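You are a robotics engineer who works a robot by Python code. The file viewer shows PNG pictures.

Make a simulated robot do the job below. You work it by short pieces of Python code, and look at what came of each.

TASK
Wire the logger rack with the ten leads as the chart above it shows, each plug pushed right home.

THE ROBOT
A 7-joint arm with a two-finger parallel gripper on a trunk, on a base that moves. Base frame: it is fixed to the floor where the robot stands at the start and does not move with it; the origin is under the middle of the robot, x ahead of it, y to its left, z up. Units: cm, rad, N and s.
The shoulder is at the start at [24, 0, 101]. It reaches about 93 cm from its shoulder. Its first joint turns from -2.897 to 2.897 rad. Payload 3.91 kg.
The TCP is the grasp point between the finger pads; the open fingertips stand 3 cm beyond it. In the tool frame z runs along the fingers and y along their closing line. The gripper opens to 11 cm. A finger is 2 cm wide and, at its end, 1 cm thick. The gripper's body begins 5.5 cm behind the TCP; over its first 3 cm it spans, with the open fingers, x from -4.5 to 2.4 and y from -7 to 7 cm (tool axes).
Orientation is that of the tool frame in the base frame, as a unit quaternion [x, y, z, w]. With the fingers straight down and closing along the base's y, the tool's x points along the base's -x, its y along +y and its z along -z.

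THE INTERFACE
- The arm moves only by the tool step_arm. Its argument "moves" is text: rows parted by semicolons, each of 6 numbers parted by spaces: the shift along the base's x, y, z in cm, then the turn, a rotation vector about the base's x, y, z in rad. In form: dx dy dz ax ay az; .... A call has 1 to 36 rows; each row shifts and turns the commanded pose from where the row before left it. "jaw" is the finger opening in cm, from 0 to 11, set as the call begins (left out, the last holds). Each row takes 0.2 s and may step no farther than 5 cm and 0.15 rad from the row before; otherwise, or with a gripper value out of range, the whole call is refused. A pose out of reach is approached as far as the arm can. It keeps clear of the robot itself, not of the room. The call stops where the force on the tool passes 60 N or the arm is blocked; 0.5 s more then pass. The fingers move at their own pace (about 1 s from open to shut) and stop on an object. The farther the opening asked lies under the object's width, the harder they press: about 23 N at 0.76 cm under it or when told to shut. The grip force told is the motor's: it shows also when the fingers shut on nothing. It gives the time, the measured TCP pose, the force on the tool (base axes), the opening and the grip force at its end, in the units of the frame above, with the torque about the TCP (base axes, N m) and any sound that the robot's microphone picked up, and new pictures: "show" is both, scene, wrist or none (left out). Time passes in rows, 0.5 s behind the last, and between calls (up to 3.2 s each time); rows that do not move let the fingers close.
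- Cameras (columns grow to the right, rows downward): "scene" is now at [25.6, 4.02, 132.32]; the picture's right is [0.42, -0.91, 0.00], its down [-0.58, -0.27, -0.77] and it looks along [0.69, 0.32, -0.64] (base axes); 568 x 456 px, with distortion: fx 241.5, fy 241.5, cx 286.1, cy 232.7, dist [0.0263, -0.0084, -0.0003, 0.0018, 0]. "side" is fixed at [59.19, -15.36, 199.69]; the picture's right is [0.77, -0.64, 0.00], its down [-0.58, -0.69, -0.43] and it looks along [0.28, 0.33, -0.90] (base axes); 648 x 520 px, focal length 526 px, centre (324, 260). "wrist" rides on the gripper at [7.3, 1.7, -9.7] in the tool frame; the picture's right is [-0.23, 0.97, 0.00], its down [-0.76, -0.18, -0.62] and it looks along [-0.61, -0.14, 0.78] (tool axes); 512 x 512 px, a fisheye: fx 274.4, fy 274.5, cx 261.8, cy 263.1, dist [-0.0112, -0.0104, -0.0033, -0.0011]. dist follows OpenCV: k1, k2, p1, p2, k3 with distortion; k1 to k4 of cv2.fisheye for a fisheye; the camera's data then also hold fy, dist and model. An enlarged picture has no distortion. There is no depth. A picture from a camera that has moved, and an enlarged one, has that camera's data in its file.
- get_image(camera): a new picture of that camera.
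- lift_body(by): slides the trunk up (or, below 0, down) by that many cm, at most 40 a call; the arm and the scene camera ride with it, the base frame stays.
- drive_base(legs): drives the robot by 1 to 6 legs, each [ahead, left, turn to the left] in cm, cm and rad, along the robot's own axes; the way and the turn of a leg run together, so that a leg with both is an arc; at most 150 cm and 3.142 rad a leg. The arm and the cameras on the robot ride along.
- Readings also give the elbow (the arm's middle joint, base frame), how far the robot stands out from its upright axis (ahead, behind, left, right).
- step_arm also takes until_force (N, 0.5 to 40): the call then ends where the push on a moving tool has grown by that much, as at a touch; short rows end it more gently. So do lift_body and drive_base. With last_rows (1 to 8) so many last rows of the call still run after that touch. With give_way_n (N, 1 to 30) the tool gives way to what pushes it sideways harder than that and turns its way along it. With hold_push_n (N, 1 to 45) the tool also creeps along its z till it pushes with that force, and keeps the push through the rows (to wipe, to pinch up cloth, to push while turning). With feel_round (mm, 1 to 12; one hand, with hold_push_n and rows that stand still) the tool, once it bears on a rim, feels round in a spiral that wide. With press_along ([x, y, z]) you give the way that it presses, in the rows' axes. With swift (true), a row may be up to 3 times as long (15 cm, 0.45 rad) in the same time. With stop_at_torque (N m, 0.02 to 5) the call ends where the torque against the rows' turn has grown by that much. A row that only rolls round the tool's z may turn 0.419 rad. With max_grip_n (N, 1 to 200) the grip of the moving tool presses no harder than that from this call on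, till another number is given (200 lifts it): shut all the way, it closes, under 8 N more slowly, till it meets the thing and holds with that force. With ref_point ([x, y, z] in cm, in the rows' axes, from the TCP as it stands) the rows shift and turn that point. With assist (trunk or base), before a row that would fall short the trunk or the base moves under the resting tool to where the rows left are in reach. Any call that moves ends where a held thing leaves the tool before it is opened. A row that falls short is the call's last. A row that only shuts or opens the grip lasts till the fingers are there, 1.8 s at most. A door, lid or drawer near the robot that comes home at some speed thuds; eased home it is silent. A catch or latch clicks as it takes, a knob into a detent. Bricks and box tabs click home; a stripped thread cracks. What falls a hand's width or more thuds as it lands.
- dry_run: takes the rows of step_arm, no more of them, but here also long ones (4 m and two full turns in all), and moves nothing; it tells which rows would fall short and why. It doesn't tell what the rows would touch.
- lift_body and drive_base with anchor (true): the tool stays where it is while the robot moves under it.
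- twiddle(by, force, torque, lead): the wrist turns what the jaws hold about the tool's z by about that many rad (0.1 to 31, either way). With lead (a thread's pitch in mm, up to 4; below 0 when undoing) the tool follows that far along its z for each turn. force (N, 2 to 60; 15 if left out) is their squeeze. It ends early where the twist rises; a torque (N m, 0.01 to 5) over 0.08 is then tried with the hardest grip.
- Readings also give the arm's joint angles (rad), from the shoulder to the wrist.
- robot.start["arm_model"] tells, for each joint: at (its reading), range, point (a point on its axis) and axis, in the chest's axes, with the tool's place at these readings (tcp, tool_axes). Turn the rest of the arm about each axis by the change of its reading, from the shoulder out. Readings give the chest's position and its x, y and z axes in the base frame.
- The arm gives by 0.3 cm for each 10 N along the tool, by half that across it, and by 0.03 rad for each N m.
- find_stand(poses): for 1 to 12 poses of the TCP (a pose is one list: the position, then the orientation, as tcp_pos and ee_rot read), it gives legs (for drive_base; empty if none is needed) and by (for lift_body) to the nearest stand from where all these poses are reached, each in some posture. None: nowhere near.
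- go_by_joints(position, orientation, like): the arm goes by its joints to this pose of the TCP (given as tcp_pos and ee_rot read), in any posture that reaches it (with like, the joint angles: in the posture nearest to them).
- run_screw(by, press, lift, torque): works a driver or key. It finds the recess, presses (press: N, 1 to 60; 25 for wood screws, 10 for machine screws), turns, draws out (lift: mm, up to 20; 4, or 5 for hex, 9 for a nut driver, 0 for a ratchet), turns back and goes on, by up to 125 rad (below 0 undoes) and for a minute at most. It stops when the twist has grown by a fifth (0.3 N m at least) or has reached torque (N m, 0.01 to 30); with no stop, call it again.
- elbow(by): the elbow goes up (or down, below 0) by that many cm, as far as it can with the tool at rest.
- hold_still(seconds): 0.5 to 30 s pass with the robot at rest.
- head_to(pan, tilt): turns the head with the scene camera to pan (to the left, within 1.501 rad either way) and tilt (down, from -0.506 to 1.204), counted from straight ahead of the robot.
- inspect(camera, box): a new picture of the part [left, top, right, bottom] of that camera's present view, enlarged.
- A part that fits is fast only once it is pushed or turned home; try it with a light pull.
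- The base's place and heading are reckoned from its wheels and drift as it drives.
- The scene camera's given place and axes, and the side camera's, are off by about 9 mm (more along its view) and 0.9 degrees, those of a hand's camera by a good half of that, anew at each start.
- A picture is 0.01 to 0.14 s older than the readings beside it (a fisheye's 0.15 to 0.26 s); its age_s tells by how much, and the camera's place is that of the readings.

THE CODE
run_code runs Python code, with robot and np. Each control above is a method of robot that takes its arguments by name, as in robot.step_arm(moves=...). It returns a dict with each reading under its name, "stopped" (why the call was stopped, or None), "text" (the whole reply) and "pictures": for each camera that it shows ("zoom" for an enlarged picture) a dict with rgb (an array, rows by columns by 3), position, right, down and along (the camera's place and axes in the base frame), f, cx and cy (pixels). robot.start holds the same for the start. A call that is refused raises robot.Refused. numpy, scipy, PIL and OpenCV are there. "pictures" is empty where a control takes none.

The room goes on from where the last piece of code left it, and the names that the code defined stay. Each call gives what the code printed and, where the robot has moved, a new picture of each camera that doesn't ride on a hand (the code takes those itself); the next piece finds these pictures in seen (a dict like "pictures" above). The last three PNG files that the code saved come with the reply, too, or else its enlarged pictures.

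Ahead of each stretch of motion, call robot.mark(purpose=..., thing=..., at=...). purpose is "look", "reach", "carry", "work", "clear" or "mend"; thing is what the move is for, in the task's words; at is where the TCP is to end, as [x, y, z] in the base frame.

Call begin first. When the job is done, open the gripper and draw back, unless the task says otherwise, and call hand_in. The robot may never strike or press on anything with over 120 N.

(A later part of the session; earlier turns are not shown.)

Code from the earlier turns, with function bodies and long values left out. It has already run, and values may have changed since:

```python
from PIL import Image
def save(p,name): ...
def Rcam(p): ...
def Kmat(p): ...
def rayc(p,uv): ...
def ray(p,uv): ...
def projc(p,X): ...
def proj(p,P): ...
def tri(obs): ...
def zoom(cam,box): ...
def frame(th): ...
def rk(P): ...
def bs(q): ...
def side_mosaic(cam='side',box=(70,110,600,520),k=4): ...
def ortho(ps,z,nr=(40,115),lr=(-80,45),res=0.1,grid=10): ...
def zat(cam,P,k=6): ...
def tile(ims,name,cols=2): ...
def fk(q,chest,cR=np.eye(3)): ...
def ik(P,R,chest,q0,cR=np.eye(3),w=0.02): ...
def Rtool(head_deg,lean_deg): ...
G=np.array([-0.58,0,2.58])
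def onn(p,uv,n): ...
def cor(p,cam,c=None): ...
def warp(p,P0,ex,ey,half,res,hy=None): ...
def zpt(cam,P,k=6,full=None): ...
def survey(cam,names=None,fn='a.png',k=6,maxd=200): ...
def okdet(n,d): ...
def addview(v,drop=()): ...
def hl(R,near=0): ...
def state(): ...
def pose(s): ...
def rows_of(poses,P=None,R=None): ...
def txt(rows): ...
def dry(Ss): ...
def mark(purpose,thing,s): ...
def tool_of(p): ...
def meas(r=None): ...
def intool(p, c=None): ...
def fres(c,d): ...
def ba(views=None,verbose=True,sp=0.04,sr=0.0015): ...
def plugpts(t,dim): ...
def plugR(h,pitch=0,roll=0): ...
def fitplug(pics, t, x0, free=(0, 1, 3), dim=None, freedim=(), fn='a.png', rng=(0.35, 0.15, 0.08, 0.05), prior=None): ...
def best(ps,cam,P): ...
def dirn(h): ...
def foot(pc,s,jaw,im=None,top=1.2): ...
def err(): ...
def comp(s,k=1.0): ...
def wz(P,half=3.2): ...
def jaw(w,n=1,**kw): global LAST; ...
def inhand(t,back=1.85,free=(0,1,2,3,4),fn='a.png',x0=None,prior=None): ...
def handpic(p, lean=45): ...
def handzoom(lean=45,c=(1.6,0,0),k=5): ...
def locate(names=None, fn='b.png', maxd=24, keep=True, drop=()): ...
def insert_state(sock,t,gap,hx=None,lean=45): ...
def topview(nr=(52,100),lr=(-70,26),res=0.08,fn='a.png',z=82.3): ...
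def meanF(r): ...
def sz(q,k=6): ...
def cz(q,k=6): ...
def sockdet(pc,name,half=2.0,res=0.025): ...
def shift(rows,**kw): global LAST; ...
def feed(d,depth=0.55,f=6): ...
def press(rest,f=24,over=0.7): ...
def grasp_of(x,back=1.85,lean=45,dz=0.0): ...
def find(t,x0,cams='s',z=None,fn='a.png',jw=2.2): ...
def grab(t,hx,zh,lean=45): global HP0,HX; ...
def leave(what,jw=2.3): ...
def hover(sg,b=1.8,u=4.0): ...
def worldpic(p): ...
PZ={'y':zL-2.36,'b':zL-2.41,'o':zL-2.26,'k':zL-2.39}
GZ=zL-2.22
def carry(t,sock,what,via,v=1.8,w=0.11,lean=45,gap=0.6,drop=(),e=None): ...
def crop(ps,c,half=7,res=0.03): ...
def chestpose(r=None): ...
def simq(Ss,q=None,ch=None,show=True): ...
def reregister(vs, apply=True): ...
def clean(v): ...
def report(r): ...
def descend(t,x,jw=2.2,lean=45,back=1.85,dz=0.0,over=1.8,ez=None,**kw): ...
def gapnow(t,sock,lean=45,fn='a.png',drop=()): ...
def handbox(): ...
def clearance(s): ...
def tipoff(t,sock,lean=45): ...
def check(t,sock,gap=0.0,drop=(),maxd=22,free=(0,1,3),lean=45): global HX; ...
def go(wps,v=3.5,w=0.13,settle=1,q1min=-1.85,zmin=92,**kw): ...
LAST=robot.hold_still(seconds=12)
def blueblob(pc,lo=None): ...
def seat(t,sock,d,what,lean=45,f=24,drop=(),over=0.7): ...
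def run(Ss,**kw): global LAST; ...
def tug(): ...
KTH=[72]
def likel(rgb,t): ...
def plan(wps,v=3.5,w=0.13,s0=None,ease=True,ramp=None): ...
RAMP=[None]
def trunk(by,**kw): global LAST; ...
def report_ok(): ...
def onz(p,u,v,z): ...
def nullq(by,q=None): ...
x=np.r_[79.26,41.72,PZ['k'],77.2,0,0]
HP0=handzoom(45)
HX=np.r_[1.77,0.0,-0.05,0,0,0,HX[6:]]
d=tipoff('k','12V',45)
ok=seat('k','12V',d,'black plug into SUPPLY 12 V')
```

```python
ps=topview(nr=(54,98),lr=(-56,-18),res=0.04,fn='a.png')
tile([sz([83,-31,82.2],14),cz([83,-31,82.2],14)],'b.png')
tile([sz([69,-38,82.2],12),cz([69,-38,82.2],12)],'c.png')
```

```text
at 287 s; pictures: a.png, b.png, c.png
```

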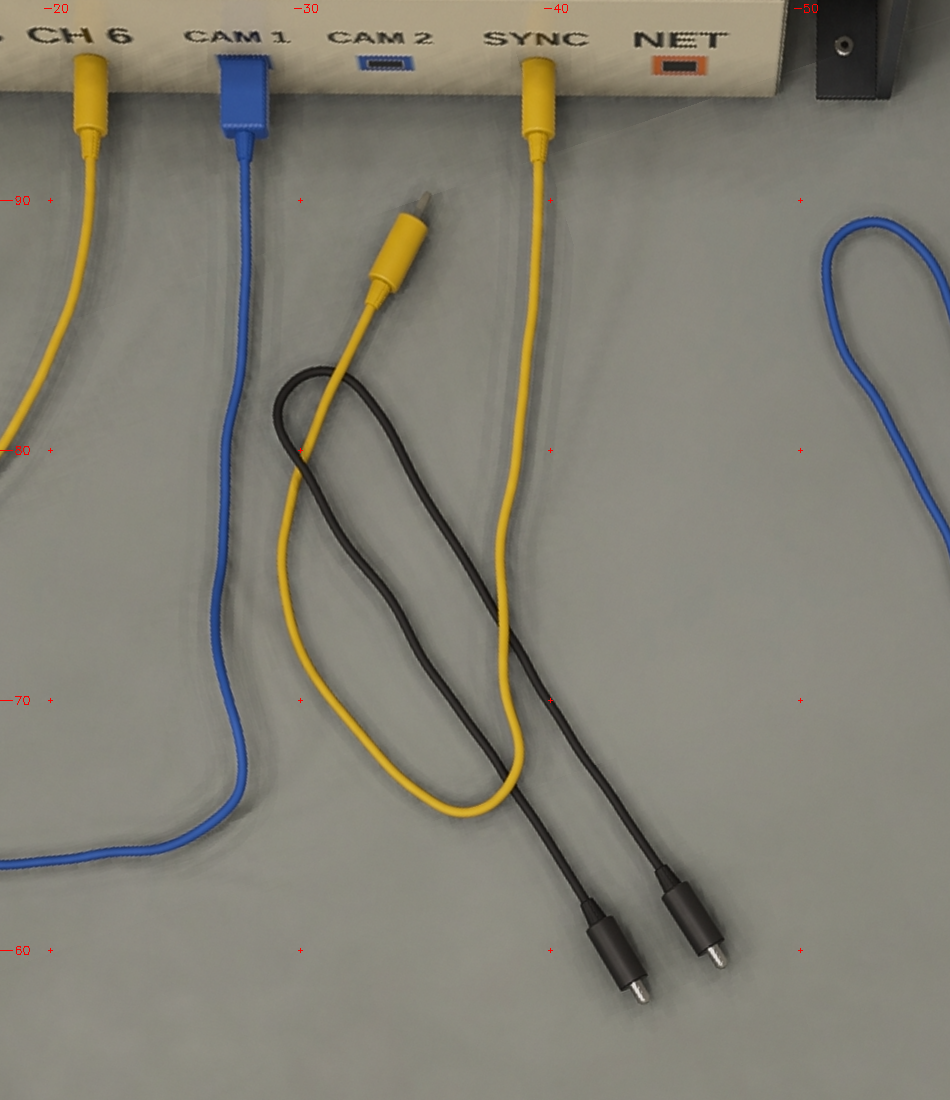

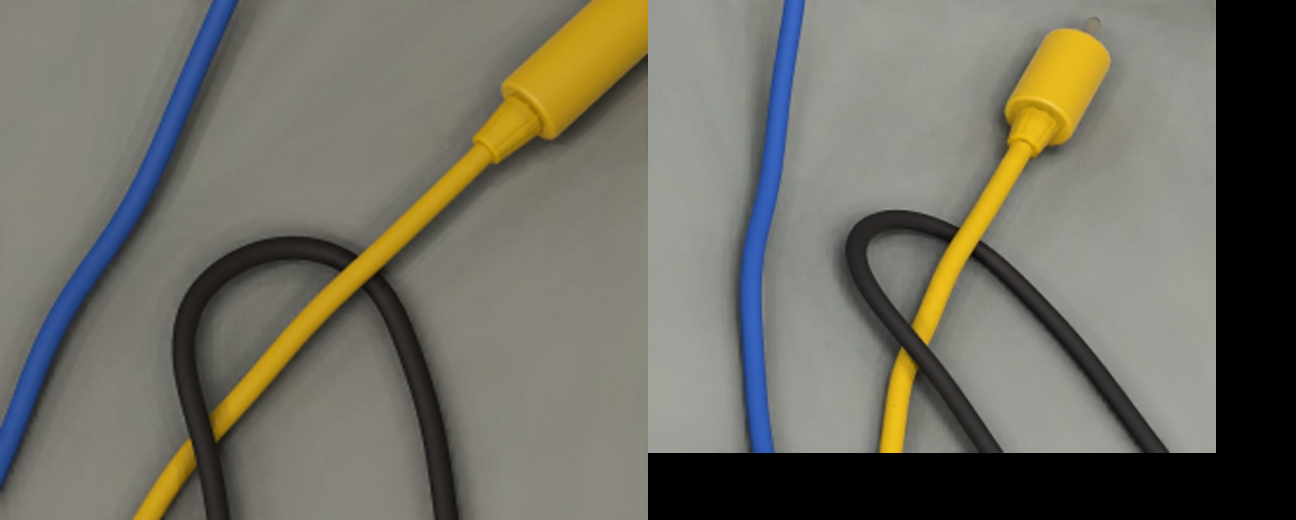

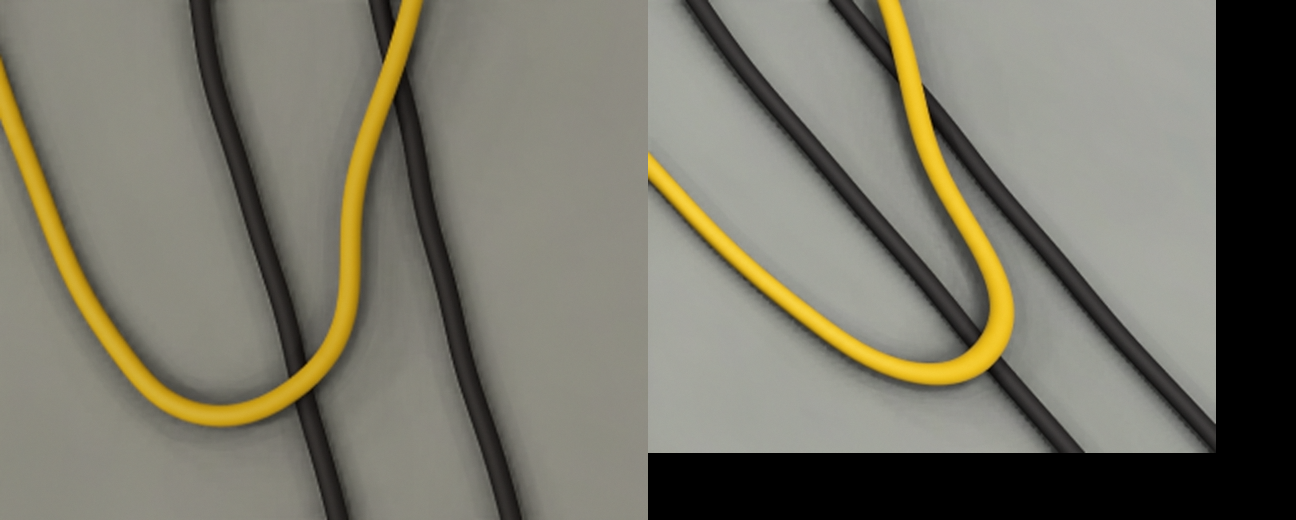

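```python
print(G,GZ)
def cable_grasp(nl,h,lean,tipz=81.98):
    R=Rtool(h,lean); c=[R@(np.array([a,0,3])-G) for a in(1,-1)]; low=min(v[2] for v in c); mid=rk(R@(np.array([0,0,3.])-G))
    return np.r_[nl[0]-mid[0],nl[1]-mid[1],tipz-low,h,lean]
sg=cable_grasp([75,-32.9],38,0); print(sg)
s0=state(); w=s0+[-2.2,0,2.6,0,0]
wps=[w,[80,6,103,10,35],[74,-25,96,32,8],sg+[0,0,4,0,0]]
o=simq(plan(wps+[sg])); 
up=sg+[-3,0,42,0,10]
o2=simq(plan([up,[64,0,124,25,15],[88,33,122,10,25],[64,33,84,10,20]],s0=sg),q=o[-1,:7]); print(o2[::4].round(2))
tile([foot(sz([75,-32.9,82.1],12),sg,1.6)],'a.png',1)
```

```text
[-0.58  0.    2.58] 82.66592871922035
[ 74.543 -33.257  82.4    38.      0.   ]
sim end q [-0.24  1.44  1.66  1.36  1.69  1.45 -1.89] elbow [ 60.  -0. 110.] | min q1 -1.32 max q4 2.02 min elbow z 110 max|q5| 2.03 max|q6| 1.62 max|q7| 1.90 max err 0.01
sim end q [-1.85  1.12  1.48  1.88  2.06  1.44 -0.22] elbow [ 21.  30. 100.] | min q1 -1.85 max q4 1.92 min elbow z 100 max|q5| 2.06 max|q6| 2.00 max|q7| 1.93 max err 0.02
[[ -0.24   1.46   1.65   1.38   1.67   1.47  -1.9   59.72  -0.37 111.06   0.  ]
 [ -0.24   1.65   1.52   1.42   1.55   1.65  -1.93  59.86  -0.35 118.34   0.  ]
 [ -0.2    1.84   1.4    1.32   1.44   1.83  -1.91  58.55  -2.05 125.61   0.  ]
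 [ -0.14   2.08   1.38   1.18   1.33   1.97  -1.85  55.04  -4.32 133.59   0.  ]
 [ -0.59   2.06   1.16   1.64   1.24   1.96  -1.83  52.67   9.75 133.62   0.  ]
 [ -0.98   1.96   0.97   1.88   1.24   1.99  -1.61  46.68  21.14 130.84   0.  ]
 [ -1.25   1.83   0.9    1.88   1.37   2.    -1.19  40.2   27.91 126.76   0.  ]
 [ -1.27   1.77   0.96   1.58   1.59   1.91  -0.71  39.86  28.82 124.62   0.  ]
 [ -1.13   1.8    1.05   1.07   1.73   1.74  -0.25  44.2   25.97 125.19   0.  ]
 [ -1.16   1.68   1.1    1.06   1.78   1.61  -0.14  43.88  27.36 120.78   0.  ]
 [ -1.41   1.44   1.18   1.48   1.85   1.55  -0.26  35.99  31.64 112.07   0.  ]
 [ -1.65   1.24   1.33   1.75   1.97   1.49  -0.27  27.62  32.03 104.53   0.  ]
 [ -1.85   1.12   1.48   1.88   2.06   1.44  -0.22  21.12  30.29  99.87   0.  ]]
at 287 s; pictures: a.png
```

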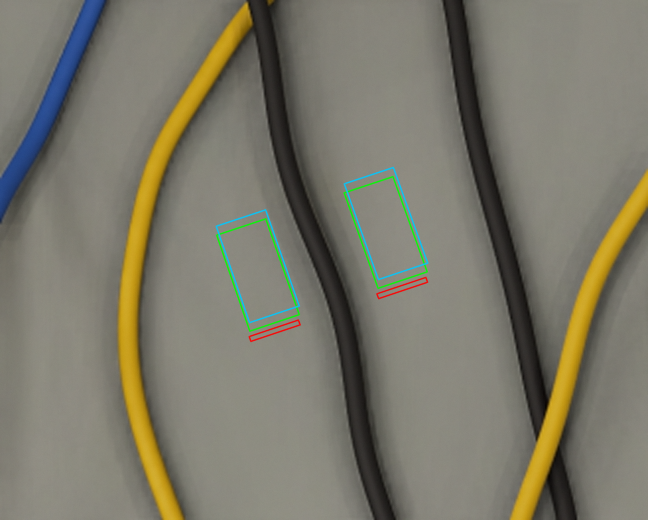

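```python
w=leave('black plug in SUPPLY 12 V')
mark('reach','cable of the second black lead',sg)
go([w,[86,11,102,4,40],[74,-22,96,30,10],sg+[0,0,3.5,0,0]],v=4,w=0.13,settle=2)
locate(fn=None)
p=wz(bs([75,-32.9,82.1]),4.0); tile([foot(p,sg,1.8)],'a.png',1)
```

```text
t 287.7 G [92.73 14.95 96.43] h -0.3 lean 45.1 err [0.48 0.1  0.01] F [-0.6  0.1 -0.1] M [-0.01 -0.   -0.03] w 2.29 elb [ 43.  28. 114.] q [-1.2   1.53  1.59  1.58  2.05  0.87 -0.63] 
t 291.6 G [ 74.57 -33.09  86.  ] h 38.3 lean -0.2 err [0.03 0.17 0.1 ] F [-0.1 -0.4 -0.8] M [ 0.01 -0.01 -0.03] w 2.29 elb [ 60.  -0. 112.] q [-0.25  1.47  1.62  1.38  1.65  1.5  -1.9 ] 
located [ 74.57 -33.09  86.    38.3   -0.17] shift [ 0. -0.  0.] {}
at 292 s; pictures: scene, side, a.png
```

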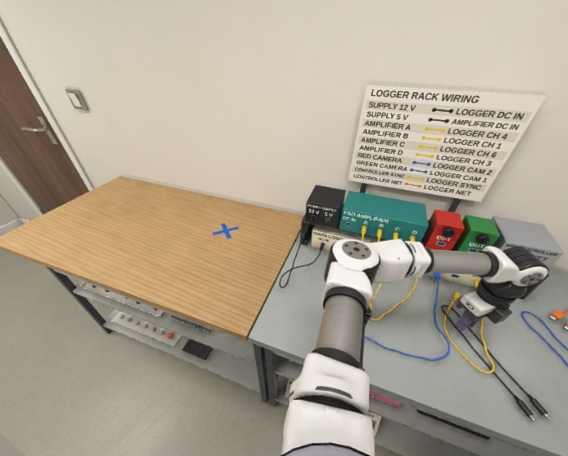

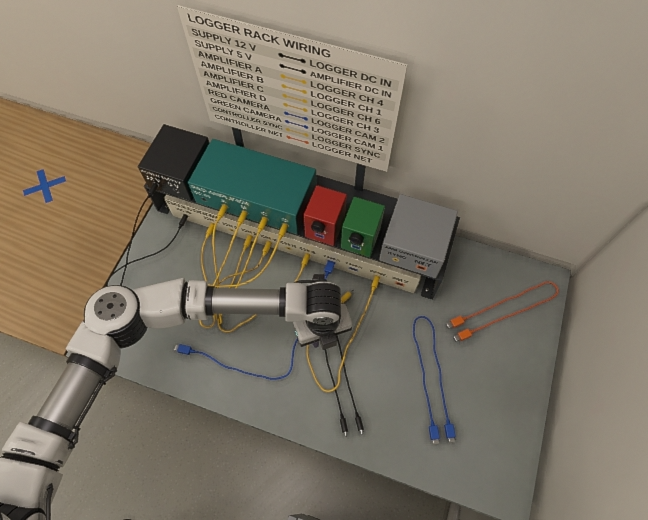

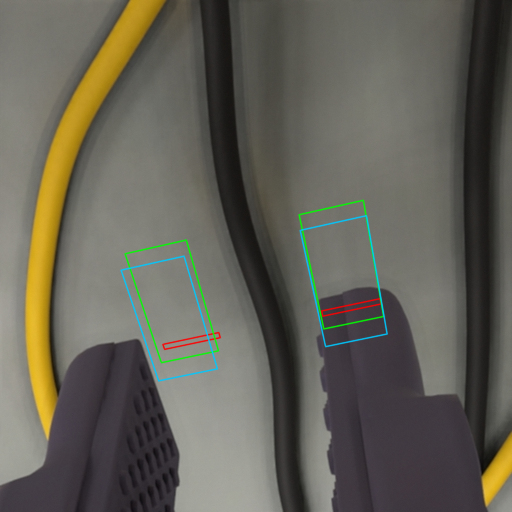

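```python
e=err(); s=sg-np.r_[e[:2],0.05+0.03,0,0]
go([s],v=1.2,settle=2,jaw=1.8,until_force=2.5); print(meanF(LAST), LAST['stopped'])
p=wz(bs([75,-32.9,82.1]),3.0); tile([p],'a.png',1)
```

```text
t 293.7 G [ 74.97 -33.21  82.53] h 38.3 lean -0.1 err [0.45 0.21 0.21] F [-0.5  0.4  1.1] M [ 0.03 -0.01  0.01] w 1.74 elb [ 60.  -1. 110.] q [-0.23  1.43  1.66  1.34  1.69  1.46 -1.88] 
[-0.25  0.71  1.78] None
at 294 s; pictures: scene, side, a.png
```

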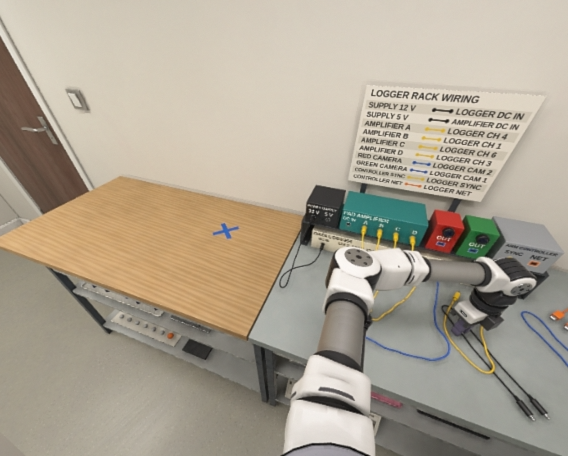

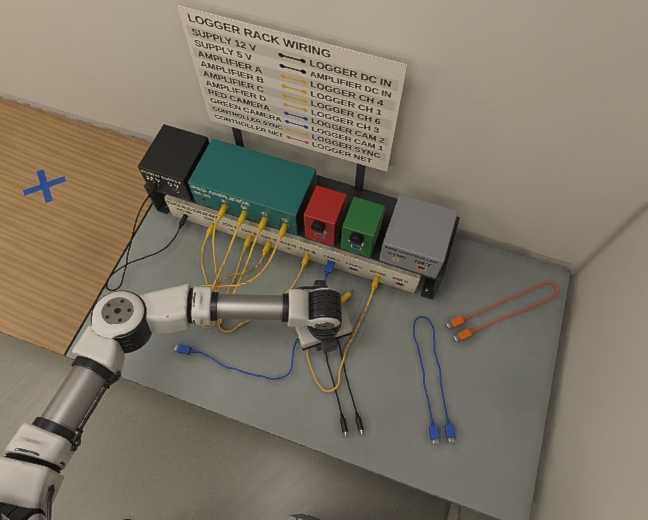

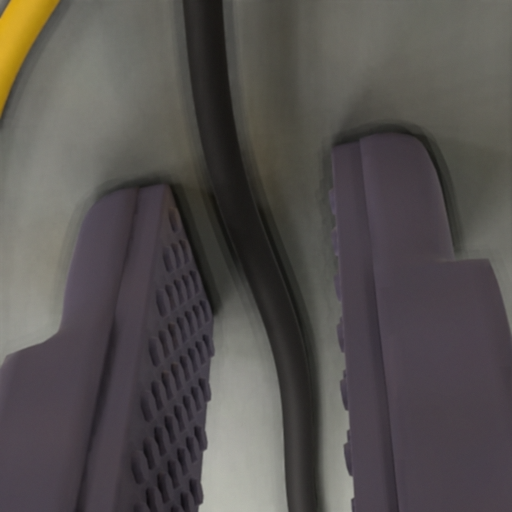

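```python
jaw(0)
top=np.array([72,-31,105,36,8]); mark('carry','second black lead, out from under the yellow one',top)
go([[74.6,-32,88,38,0],top],v=1.6,settle=2)
tile([sz([72,-35,86],4),cz([72,-35,88],3.2)],'a.png')
Image.fromarray(robot.get_image(camera='wrist')['pictures']['wrist']['rgb'].astype(np.uint8)).save('b.png')
```

```text
t 294.5 G [ 74.96 -33.26  82.52] h 38.3 lean -0.0 err [0.45 0.16 0.2 ] F [ 0.1 -1.8  2.4] M [-0.03 -0.04 -0.03] w 0.34 elb [ 60.  -1. 110.] q [-0.23  1.43  1.66  1.34  1.69  1.46 -1.88] 
t 298.4 G [ 72.25 -30.81 105.14] h 36.3 lean 7.8 err [0.26 0.19 0.14] F [ 0.1 -0.5 -0.2] M [-0.    0.01  0.03] w 0.34 elb [ 59.   2. 123.] q [-0.3   1.77  1.45  1.52  1.5   1.76 -1.96]
at 300 s; pictures: scene, side, a.png, b.png
```

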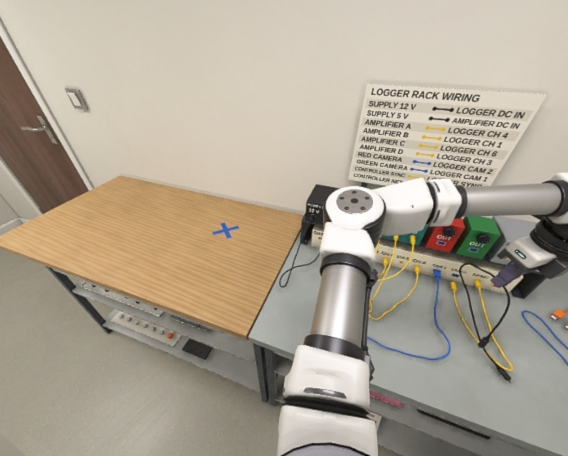

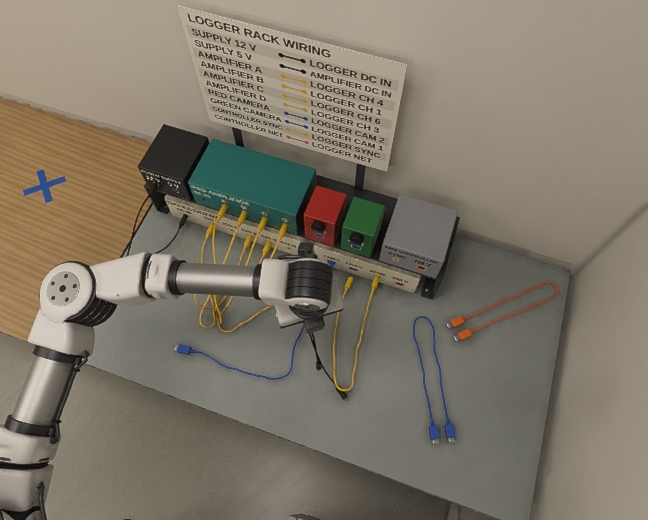

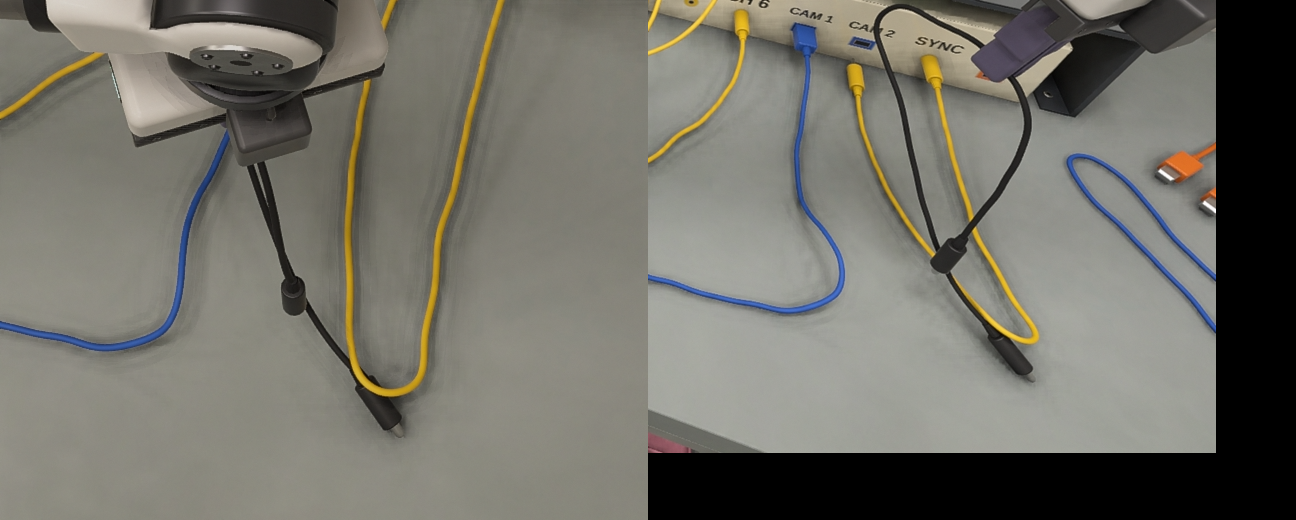

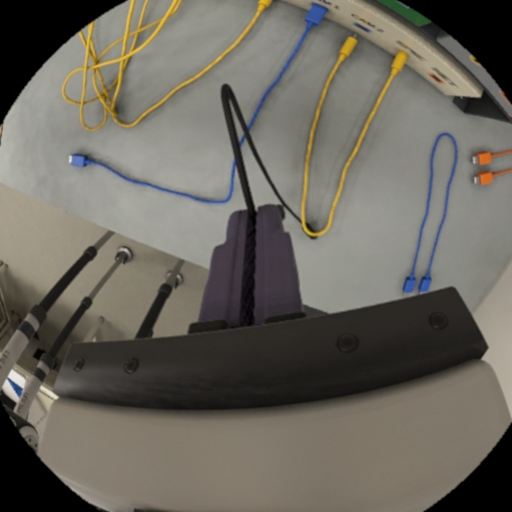

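```python
top=np.array([62.5,-38,123,32,22])
o=simq(plan([[66,-35,112,34,15],top]))
go([[66,-35,112,34,15],top],v=1.5,settle=2)
tile([sz([68,-37,90],3.5),cz([66,-37,92],2.6)],'a.png')
Image.fromarray(robot.get_image(camera='wrist')['pictures']['wrist']['rgb'].astype(np.uint8)).save('b.png')
```

```text
sim end q [-0.02  2.12  1.38  1.43  1.39  2.   -2.05] elbow [ 54.  -8. 135.] | min q1 -0.28 max q4 1.60 min elbow z 123 max|q5| 1.50 max|q6| 2.00 max|q7| 2.11 max err 0.01
t 304.0 G [ 62.89 -37.84 123.08] h 32.2 lean 21.8 err [0.4  0.16 0.09] F [0.6 0.6 0.7] M [-0.01 -0.02 -0.04] w 0.34 elb [ 54.  -8. 134.] q [-0.03  2.13  1.39  1.41  1.38  2.01 -2.04]
at 304 s; pictures: scene, side, a.png, b.png
```

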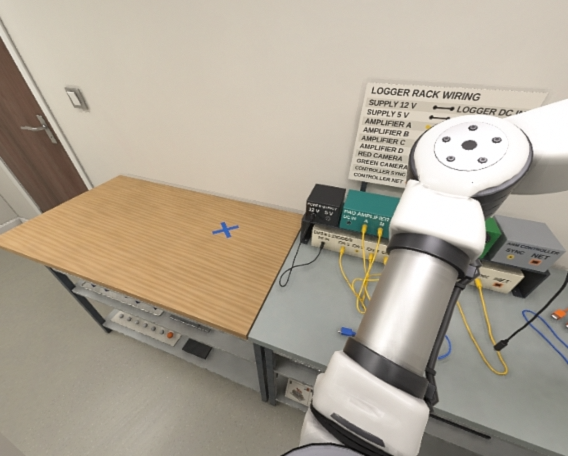

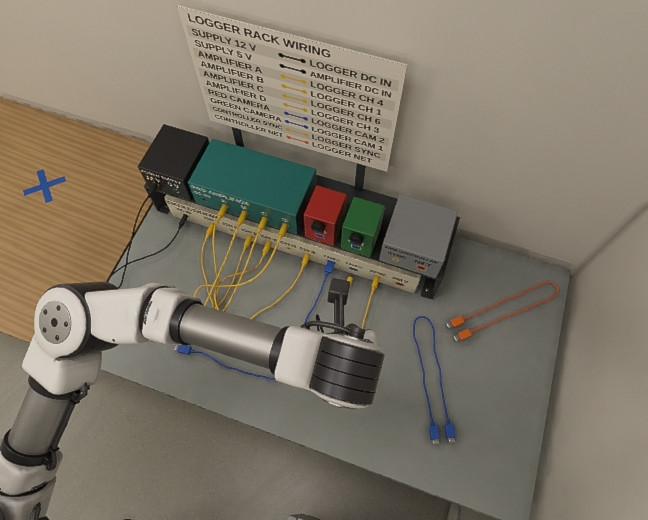

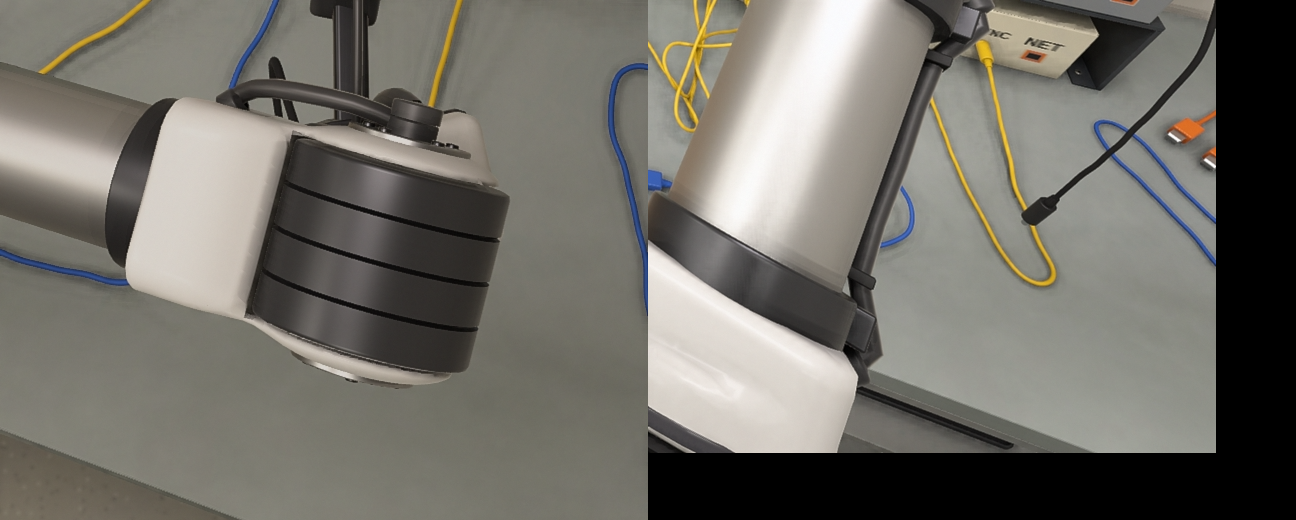

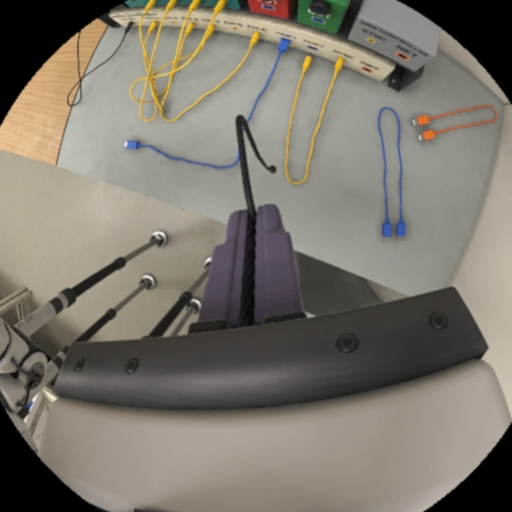

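```python
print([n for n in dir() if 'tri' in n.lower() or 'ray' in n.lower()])
s0=state()
pc=cor(robot.get_image(camera='scene')['pictures']['scene'],'scene')
pz=cz([66,-36,90],6); pw=wz(bs([66,-36,90]),9)
tile([pz,pw],'a.png')
for hh,ll in((60,25),(45,25),(75,20)):
    W1=[[64,0,124,40,25],[90,33,121,hh,ll+8]]; W2=[[92,33,116,hh,ll+8],[84,32,101,hh,ll+5],[67,29,87,hh,ll]]
    o=simq(plan(W1)); o2=simq(plan(W2,s0=W1[-1]),q=o[-1,:7])
```

```text
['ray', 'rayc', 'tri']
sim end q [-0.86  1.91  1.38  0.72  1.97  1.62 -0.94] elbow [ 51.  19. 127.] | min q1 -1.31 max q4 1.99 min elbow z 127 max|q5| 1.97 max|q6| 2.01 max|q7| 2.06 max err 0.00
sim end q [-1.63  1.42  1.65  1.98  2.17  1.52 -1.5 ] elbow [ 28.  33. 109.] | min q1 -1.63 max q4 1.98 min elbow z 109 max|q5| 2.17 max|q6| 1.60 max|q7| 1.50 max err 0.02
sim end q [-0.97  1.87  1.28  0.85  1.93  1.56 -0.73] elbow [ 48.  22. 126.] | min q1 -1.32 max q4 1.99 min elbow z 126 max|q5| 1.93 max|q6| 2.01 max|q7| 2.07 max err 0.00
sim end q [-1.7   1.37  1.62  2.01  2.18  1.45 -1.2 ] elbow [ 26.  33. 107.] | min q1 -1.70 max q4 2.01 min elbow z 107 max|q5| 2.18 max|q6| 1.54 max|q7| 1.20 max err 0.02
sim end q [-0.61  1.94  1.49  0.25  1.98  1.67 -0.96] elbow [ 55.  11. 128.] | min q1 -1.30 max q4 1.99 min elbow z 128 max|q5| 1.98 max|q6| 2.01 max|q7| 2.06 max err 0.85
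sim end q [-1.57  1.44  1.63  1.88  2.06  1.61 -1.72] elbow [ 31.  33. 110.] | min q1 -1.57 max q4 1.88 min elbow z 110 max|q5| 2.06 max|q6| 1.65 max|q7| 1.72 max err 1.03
at 304 s; pictures: a.png
```

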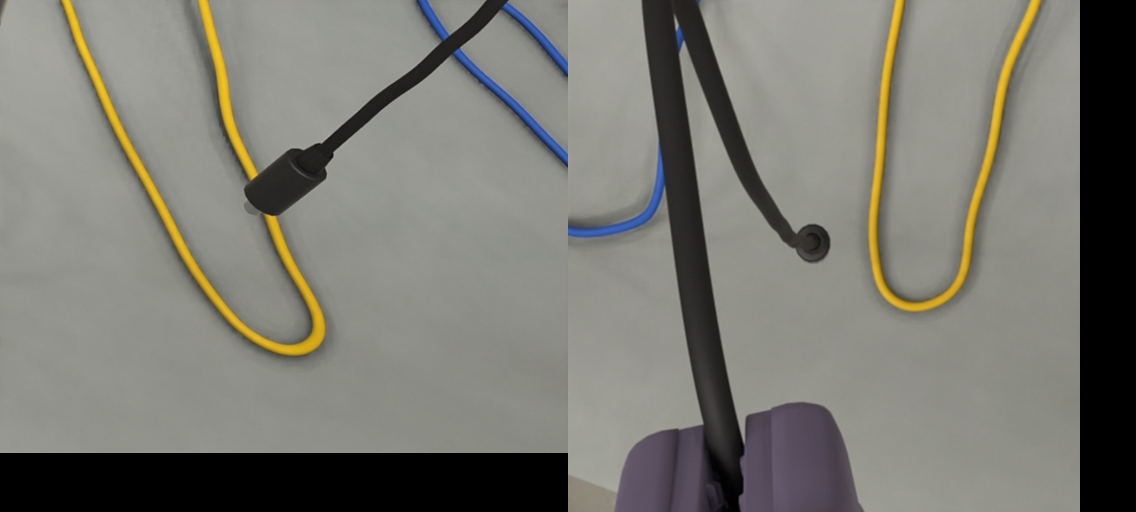

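```python
def rr(p,u,v):
    r=p['along']+p['right']*(u-p['cx'])/p['f']+p['down']*(v-p['cy'])/p['f']; return p['position'],r/np.linalg.norm(r)
def tri2(*L):
    A=np.zeros((3,3)); b=np.zeros(3)
    for o,r in L: M=np.eye(3)-np.outer(r,r); A+=M; b+=M@o
    X=np.linalg.solve(A,b); return rk(X),[round(float(np.linalg.norm(np.cross(X-o,r))),2) for o,r in L]
print(tri2(rr(pz,285,182),rr(pw,814-568,243)), state())
```

```text
(array([ 67.069, -35.546,  91.363]), [0.05, 0.05]) [ 62.5 -38.  123.   32.   22. ]
at 304 s; pictures: none, as the robot has not moved
```

```python
end=np.array([66.5,28.5,86.5,50,25]); mark('carry','second black lead, to lie free beside the supply',end)
RAMP[0]=6
W1=[[61.5,-4,123,40,28],[70,24,123,48,30],[88,31,118.5,50,33]]
go(W1,v=3.6,settle=0)
W2=[[87.3,31,113,50,33],[81.5,30.5,101.5,50,30],end]
RAMP[0]=4
go(W2,v=2.2,settle=2)
RAMP[0]=None
tile([sz([80,32,83],3.5),cz([80,32,83],3.5)],'a.png')
Image.fromarray(robot.get_image(camera='wrist')['pictures']['wrist']['rgb'].astype(np.uint8)).save('b.png')
```

```text
t 310.4 G [ 88.29  31.09 118.42] h 50.3 lean 32.8 err [ 0.31  0.09 -0.07] F [ 0.7 -1.2 -1.3] M [-0.02 -0.01 -0.01] w 0.34 elb [ 47.  24. 126.] q [-1.04  1.86  1.35  1.04  1.91  1.59 -0.94] 
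t 316.5 G [66.76 28.8  86.69] h 50.3 lean 24.9 err [0.27 0.31 0.2 ] F [-0.7 -0.3 -0.7] M [ 0.01  0.04 -0.03] w 0.34 elb [ 26.  33. 109.] q [-1.68  1.42  1.67  2.01  2.17  1.44 -1.34]
at 317 s; pictures: scene, side, a.png, b.png
```

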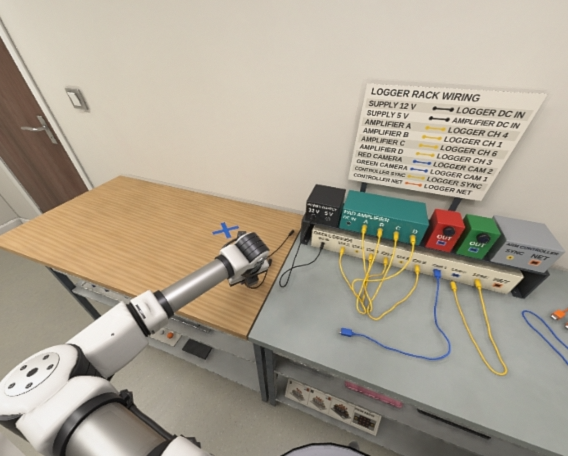

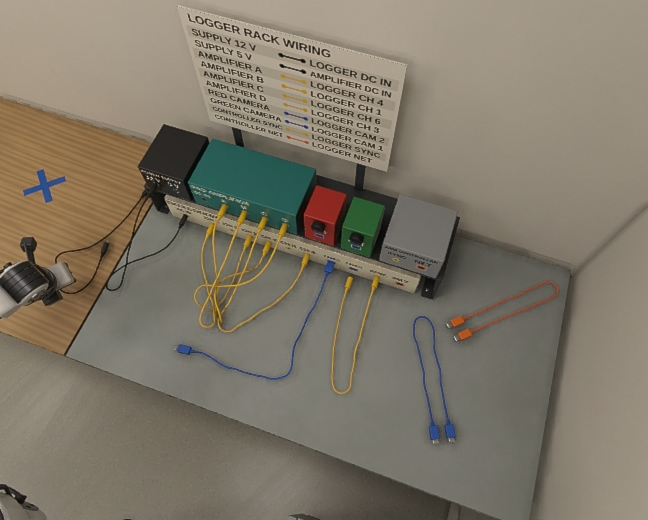

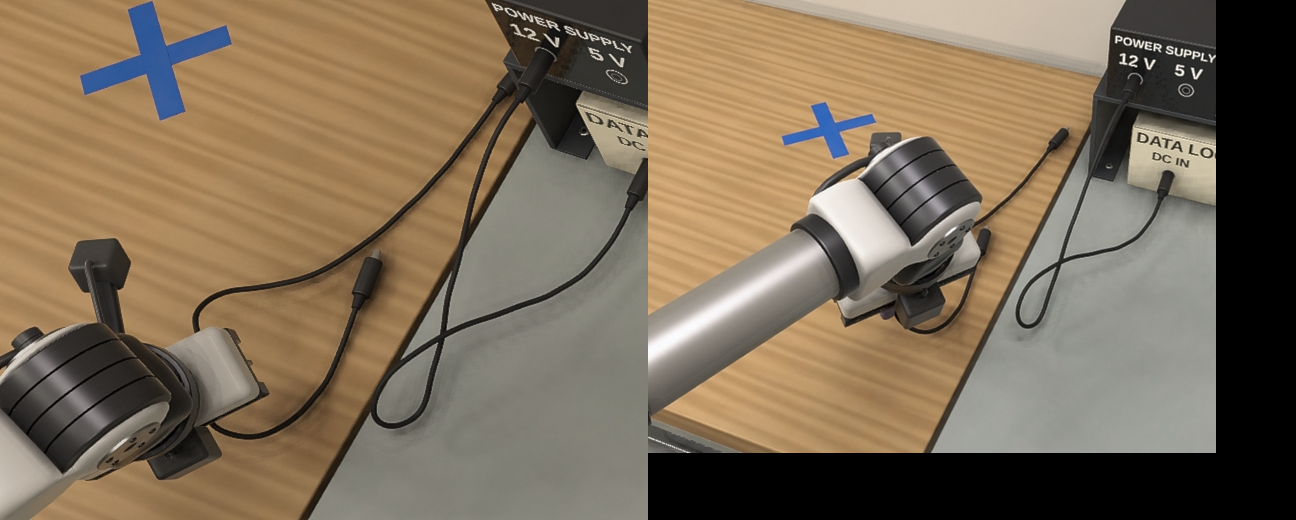

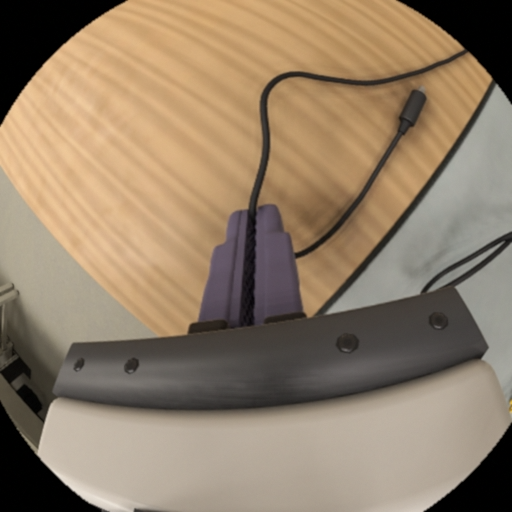

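```python
pc=cz([97,26,82.5],8); pz=sz([80,26,82.5],8); ps=sz([97,24,82.5],8)
tile([pc,ps],'a.png'); tile([pz],'b.png',1)
ps2=side_mosaic(box=(0,130,260,370)); Image.fromarray(ortho([cor(p,'side') for p in ps2],82.3,(56,106),(-4,44),0.05)).save('c.png')
```

```text
at 317 s; pictures: a.png, b.png, c.png
```

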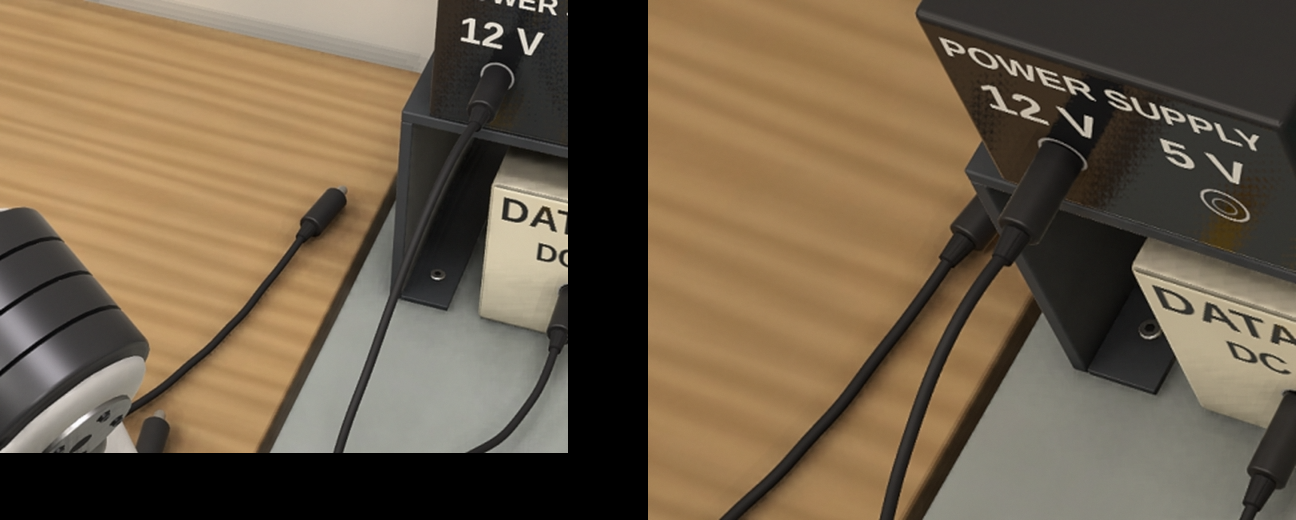

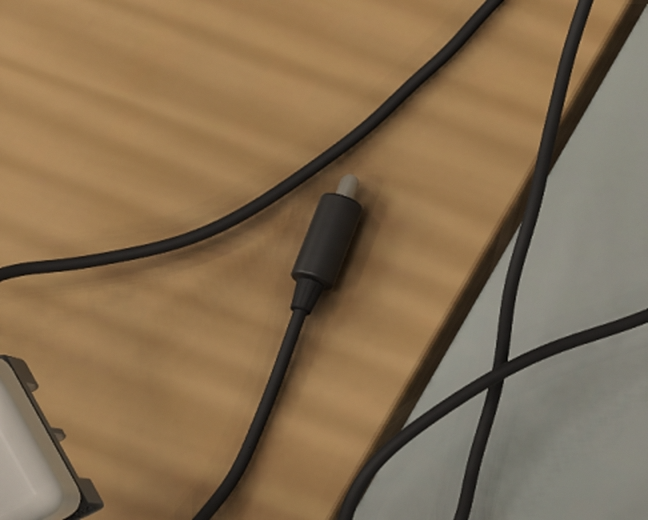

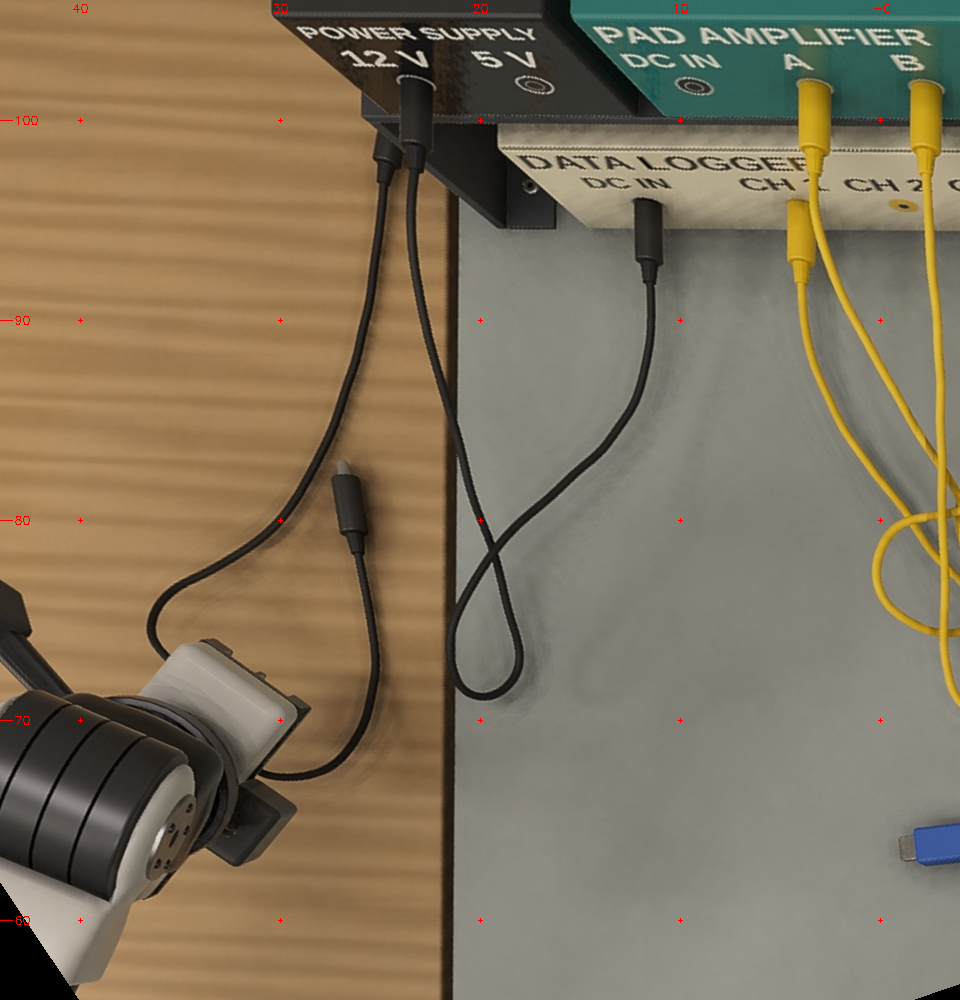

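```python
for e_ in ([61,40,87,50,20],[61,40,87,30,15],[61,42,87,50,10],[62,44,86.5,50,15],[60,38,87,60,10]):
    print(e_,np.linalg.norm(np.array(e_[:3])+[1,1,0]-[97,24.7,82.5]).round(1)); simq(plan([e_]))
```

```text
[61, 40, 87, 50, 20] 38.9
sim end q [-1.87  1.45  1.64  1.84  2.    1.34 -0.98] elbow [ 20.  34. 110.] | min q1 -1.87 max q4 2.01 min elbow z 109 max|q5| 2.16 max|q6| 1.42 max|q7| 1.30 max err 0.02
[61, 40, 87, 30, 15] 38.9
sim end q [-1.86  1.48  1.64  1.76  1.81  1.3  -0.54] elbow [ 20.  34. 111.] | min q1 -1.86 max q4 2.01 min elbow z 109 max|q5| 2.14 max|q6| 1.41 max|q7| 1.26 max err 0.00
[61, 42, 87, 50, 10] 39.8
sim end q [-1.78  1.46  1.6   1.63  1.81  1.43 -0.83] elbow [ 23.  34. 111.] | min q1 -1.79 max q4 1.99 min elbow z 109 max|q5| 2.13 max|q6| 1.43 max|q7| 1.29 max err 0.00
[62, 44, 86.5, 50, 15] 39.8
sim end q [-1.79  1.45  1.61  1.62  1.88  1.36 -0.82] elbow [ 23.  34. 111.] | min q1 -1.79 max q4 2.00 min elbow z 109 max|q5| 2.15 max|q6| 1.42 max|q7| 1.30 max err 0.02
[60, 38, 87, 60, 10] 39.0
sim end q [-1.81  1.44  1.6   1.78  1.86  1.5  -1.11] elbow [ 22.  34. 110.] | min q1 -1.81 max q4 2.00 min elbow z 109 max|q5| 2.13 max|q6| 1.50 max|q7| 1.31 max err 0.00
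at 317 s; pictures: none, as the robot has not moved
```

```python
end=np.array([61.5,44,85.5,42,12]); mark('carry','second black lead, to lie free beside the supply',end)
go([end],v=2.2,settle=2)
ps2=side_mosaic(box=(0,130,260,370)); Image.fromarray(ortho([cor(p,'side') for p in ps2],82.3,(56,106),(4,52),0.06)).save('c.png')
Image.fromarray(robot.get_image(camera='wrist')['pictures']['wrist']['rgb'].astype(np.uint8)).save('b.png')
```

```text
t 319.0 G [61.75 44.24 85.67] h 42.3 lean 12.3 err [0.24 0.23 0.17] F [-0.4  0.9 -0.8] M [-0.    0.01 -0.01] w 0.34 elb [ 23.  34. 110.] q [-1.78  1.45  1.62  1.56  1.82  1.35 -0.64]
at 319 s; pictures: scene, side, c.png, b.png
```

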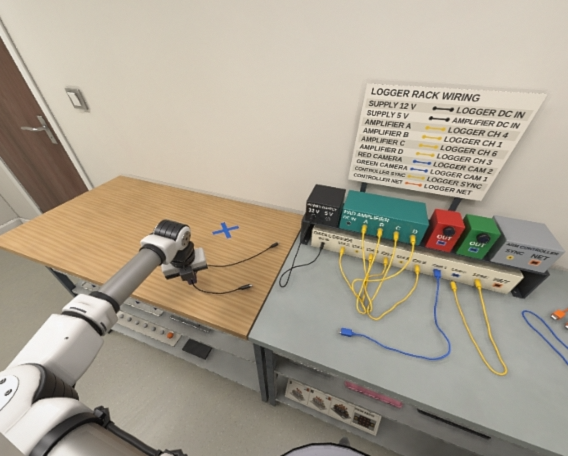

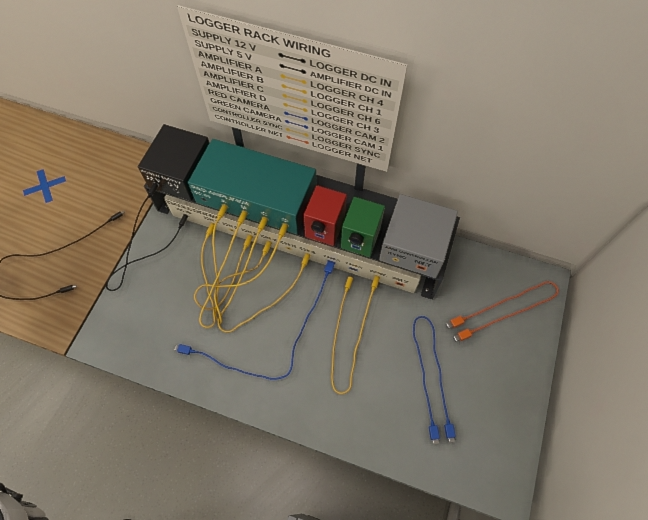

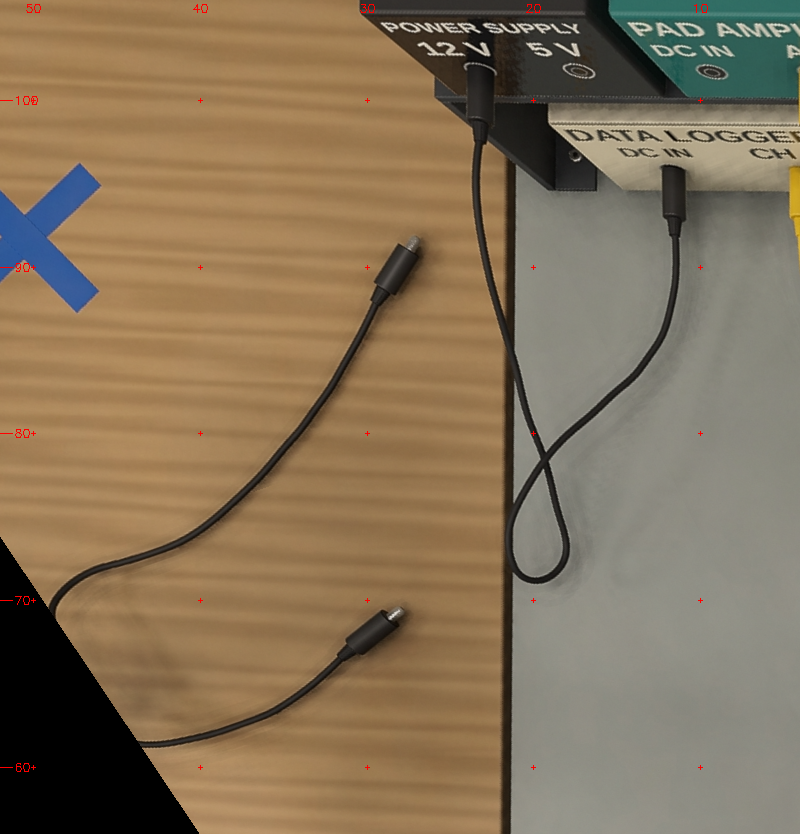

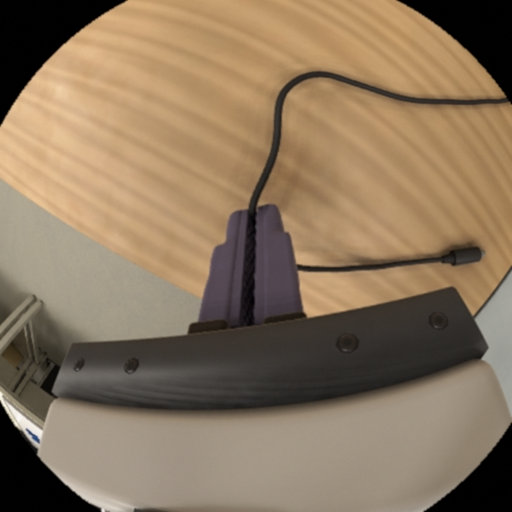

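```python
x=find('k',[69,28.6,PZ['k'],-52],'s')
s0=state()
for ln in (45,35,25):
    sg=grasp_of(x,lean=ln); print(ln,sg.round(2))
    o=simq(plan([s0+[0,0,4,0,0],[64,36,91,-25,ln-10],hover(sg),sg]))
    simq(plan([sg+[1,-1,5,0,0],[78,12,98,-20,ln],insert_state('ADC','k',0.6,lean=ln)],s0=sg),q=o[-1,:7])
```

```text
plug [68.88 28.38 82.53] h -51.2 pitch 0.0 roll 0.0 dim [1.29 2.8  1.29] n [53] med 0.002
45 [ 67.72  29.83  82.67 -51.18  45.  ]
sim end q [-1.78  1.12  1.49  1.48  1.3   1.29  1.23] elbow [ 23.  31. 100.] | min q1 -1.95 max q4 1.78 min elbow z 100 max|q5| 1.80 max|q6| 1.39 max|q7| 1.23 max err 0.01
sim end q [-1.06  1.44  1.51  1.74  2.27  1.1  -0.88] elbow [ 47.  25. 111.] | min q1 -1.78 max q4 2.04 min elbow z 100 max|q5| 2.27 max|q6| 1.31 max|q7| 1.20 max err 0.02
35 [ 67.72  29.83  82.66 -51.18  35.  ]
sim end q [-1.75  1.2   1.53  1.54  1.41  1.3   1.1 ] elbow [ 24.  32. 102.] | min q1 -1.87 max q4 1.72 min elbow z 102 max|q5| 1.80 max|q6| 1.40 max|q7| 1.10 max err 0.01
sim end q [-0.99  1.54  1.53  1.62  2.02  1.16 -0.79] elbow [ 49.  24. 114.] | min q1 -1.75 max q4 1.96 min elbow z 103 max|q5| 2.02 max|q6| 1.33 max|q7| 1.07 max err 0.02
25 [ 67.72  29.83  82.63 -51.18  25.  ]
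sim end q [-1.7   1.28  1.57  1.58  1.51  1.32  0.97] elbow [ 26.  32. 105.] | min q1 -1.81 max q4 1.67 min elbow z 105 max|q5| 1.80 max|q6| 1.40 max|q7| 0.97 max err 0.01
sim end q [-0.91  1.59  1.53  1.46  1.82  1.26 -0.67] elbow [ 51.  22. 116.] | min q1 -1.70 max q4 1.86 min elbow z 105 max|q5| 1.82 max|q6| 1.37 max|q7| 0.95 max err 0.02
at 319 s; pictures: a.png
```

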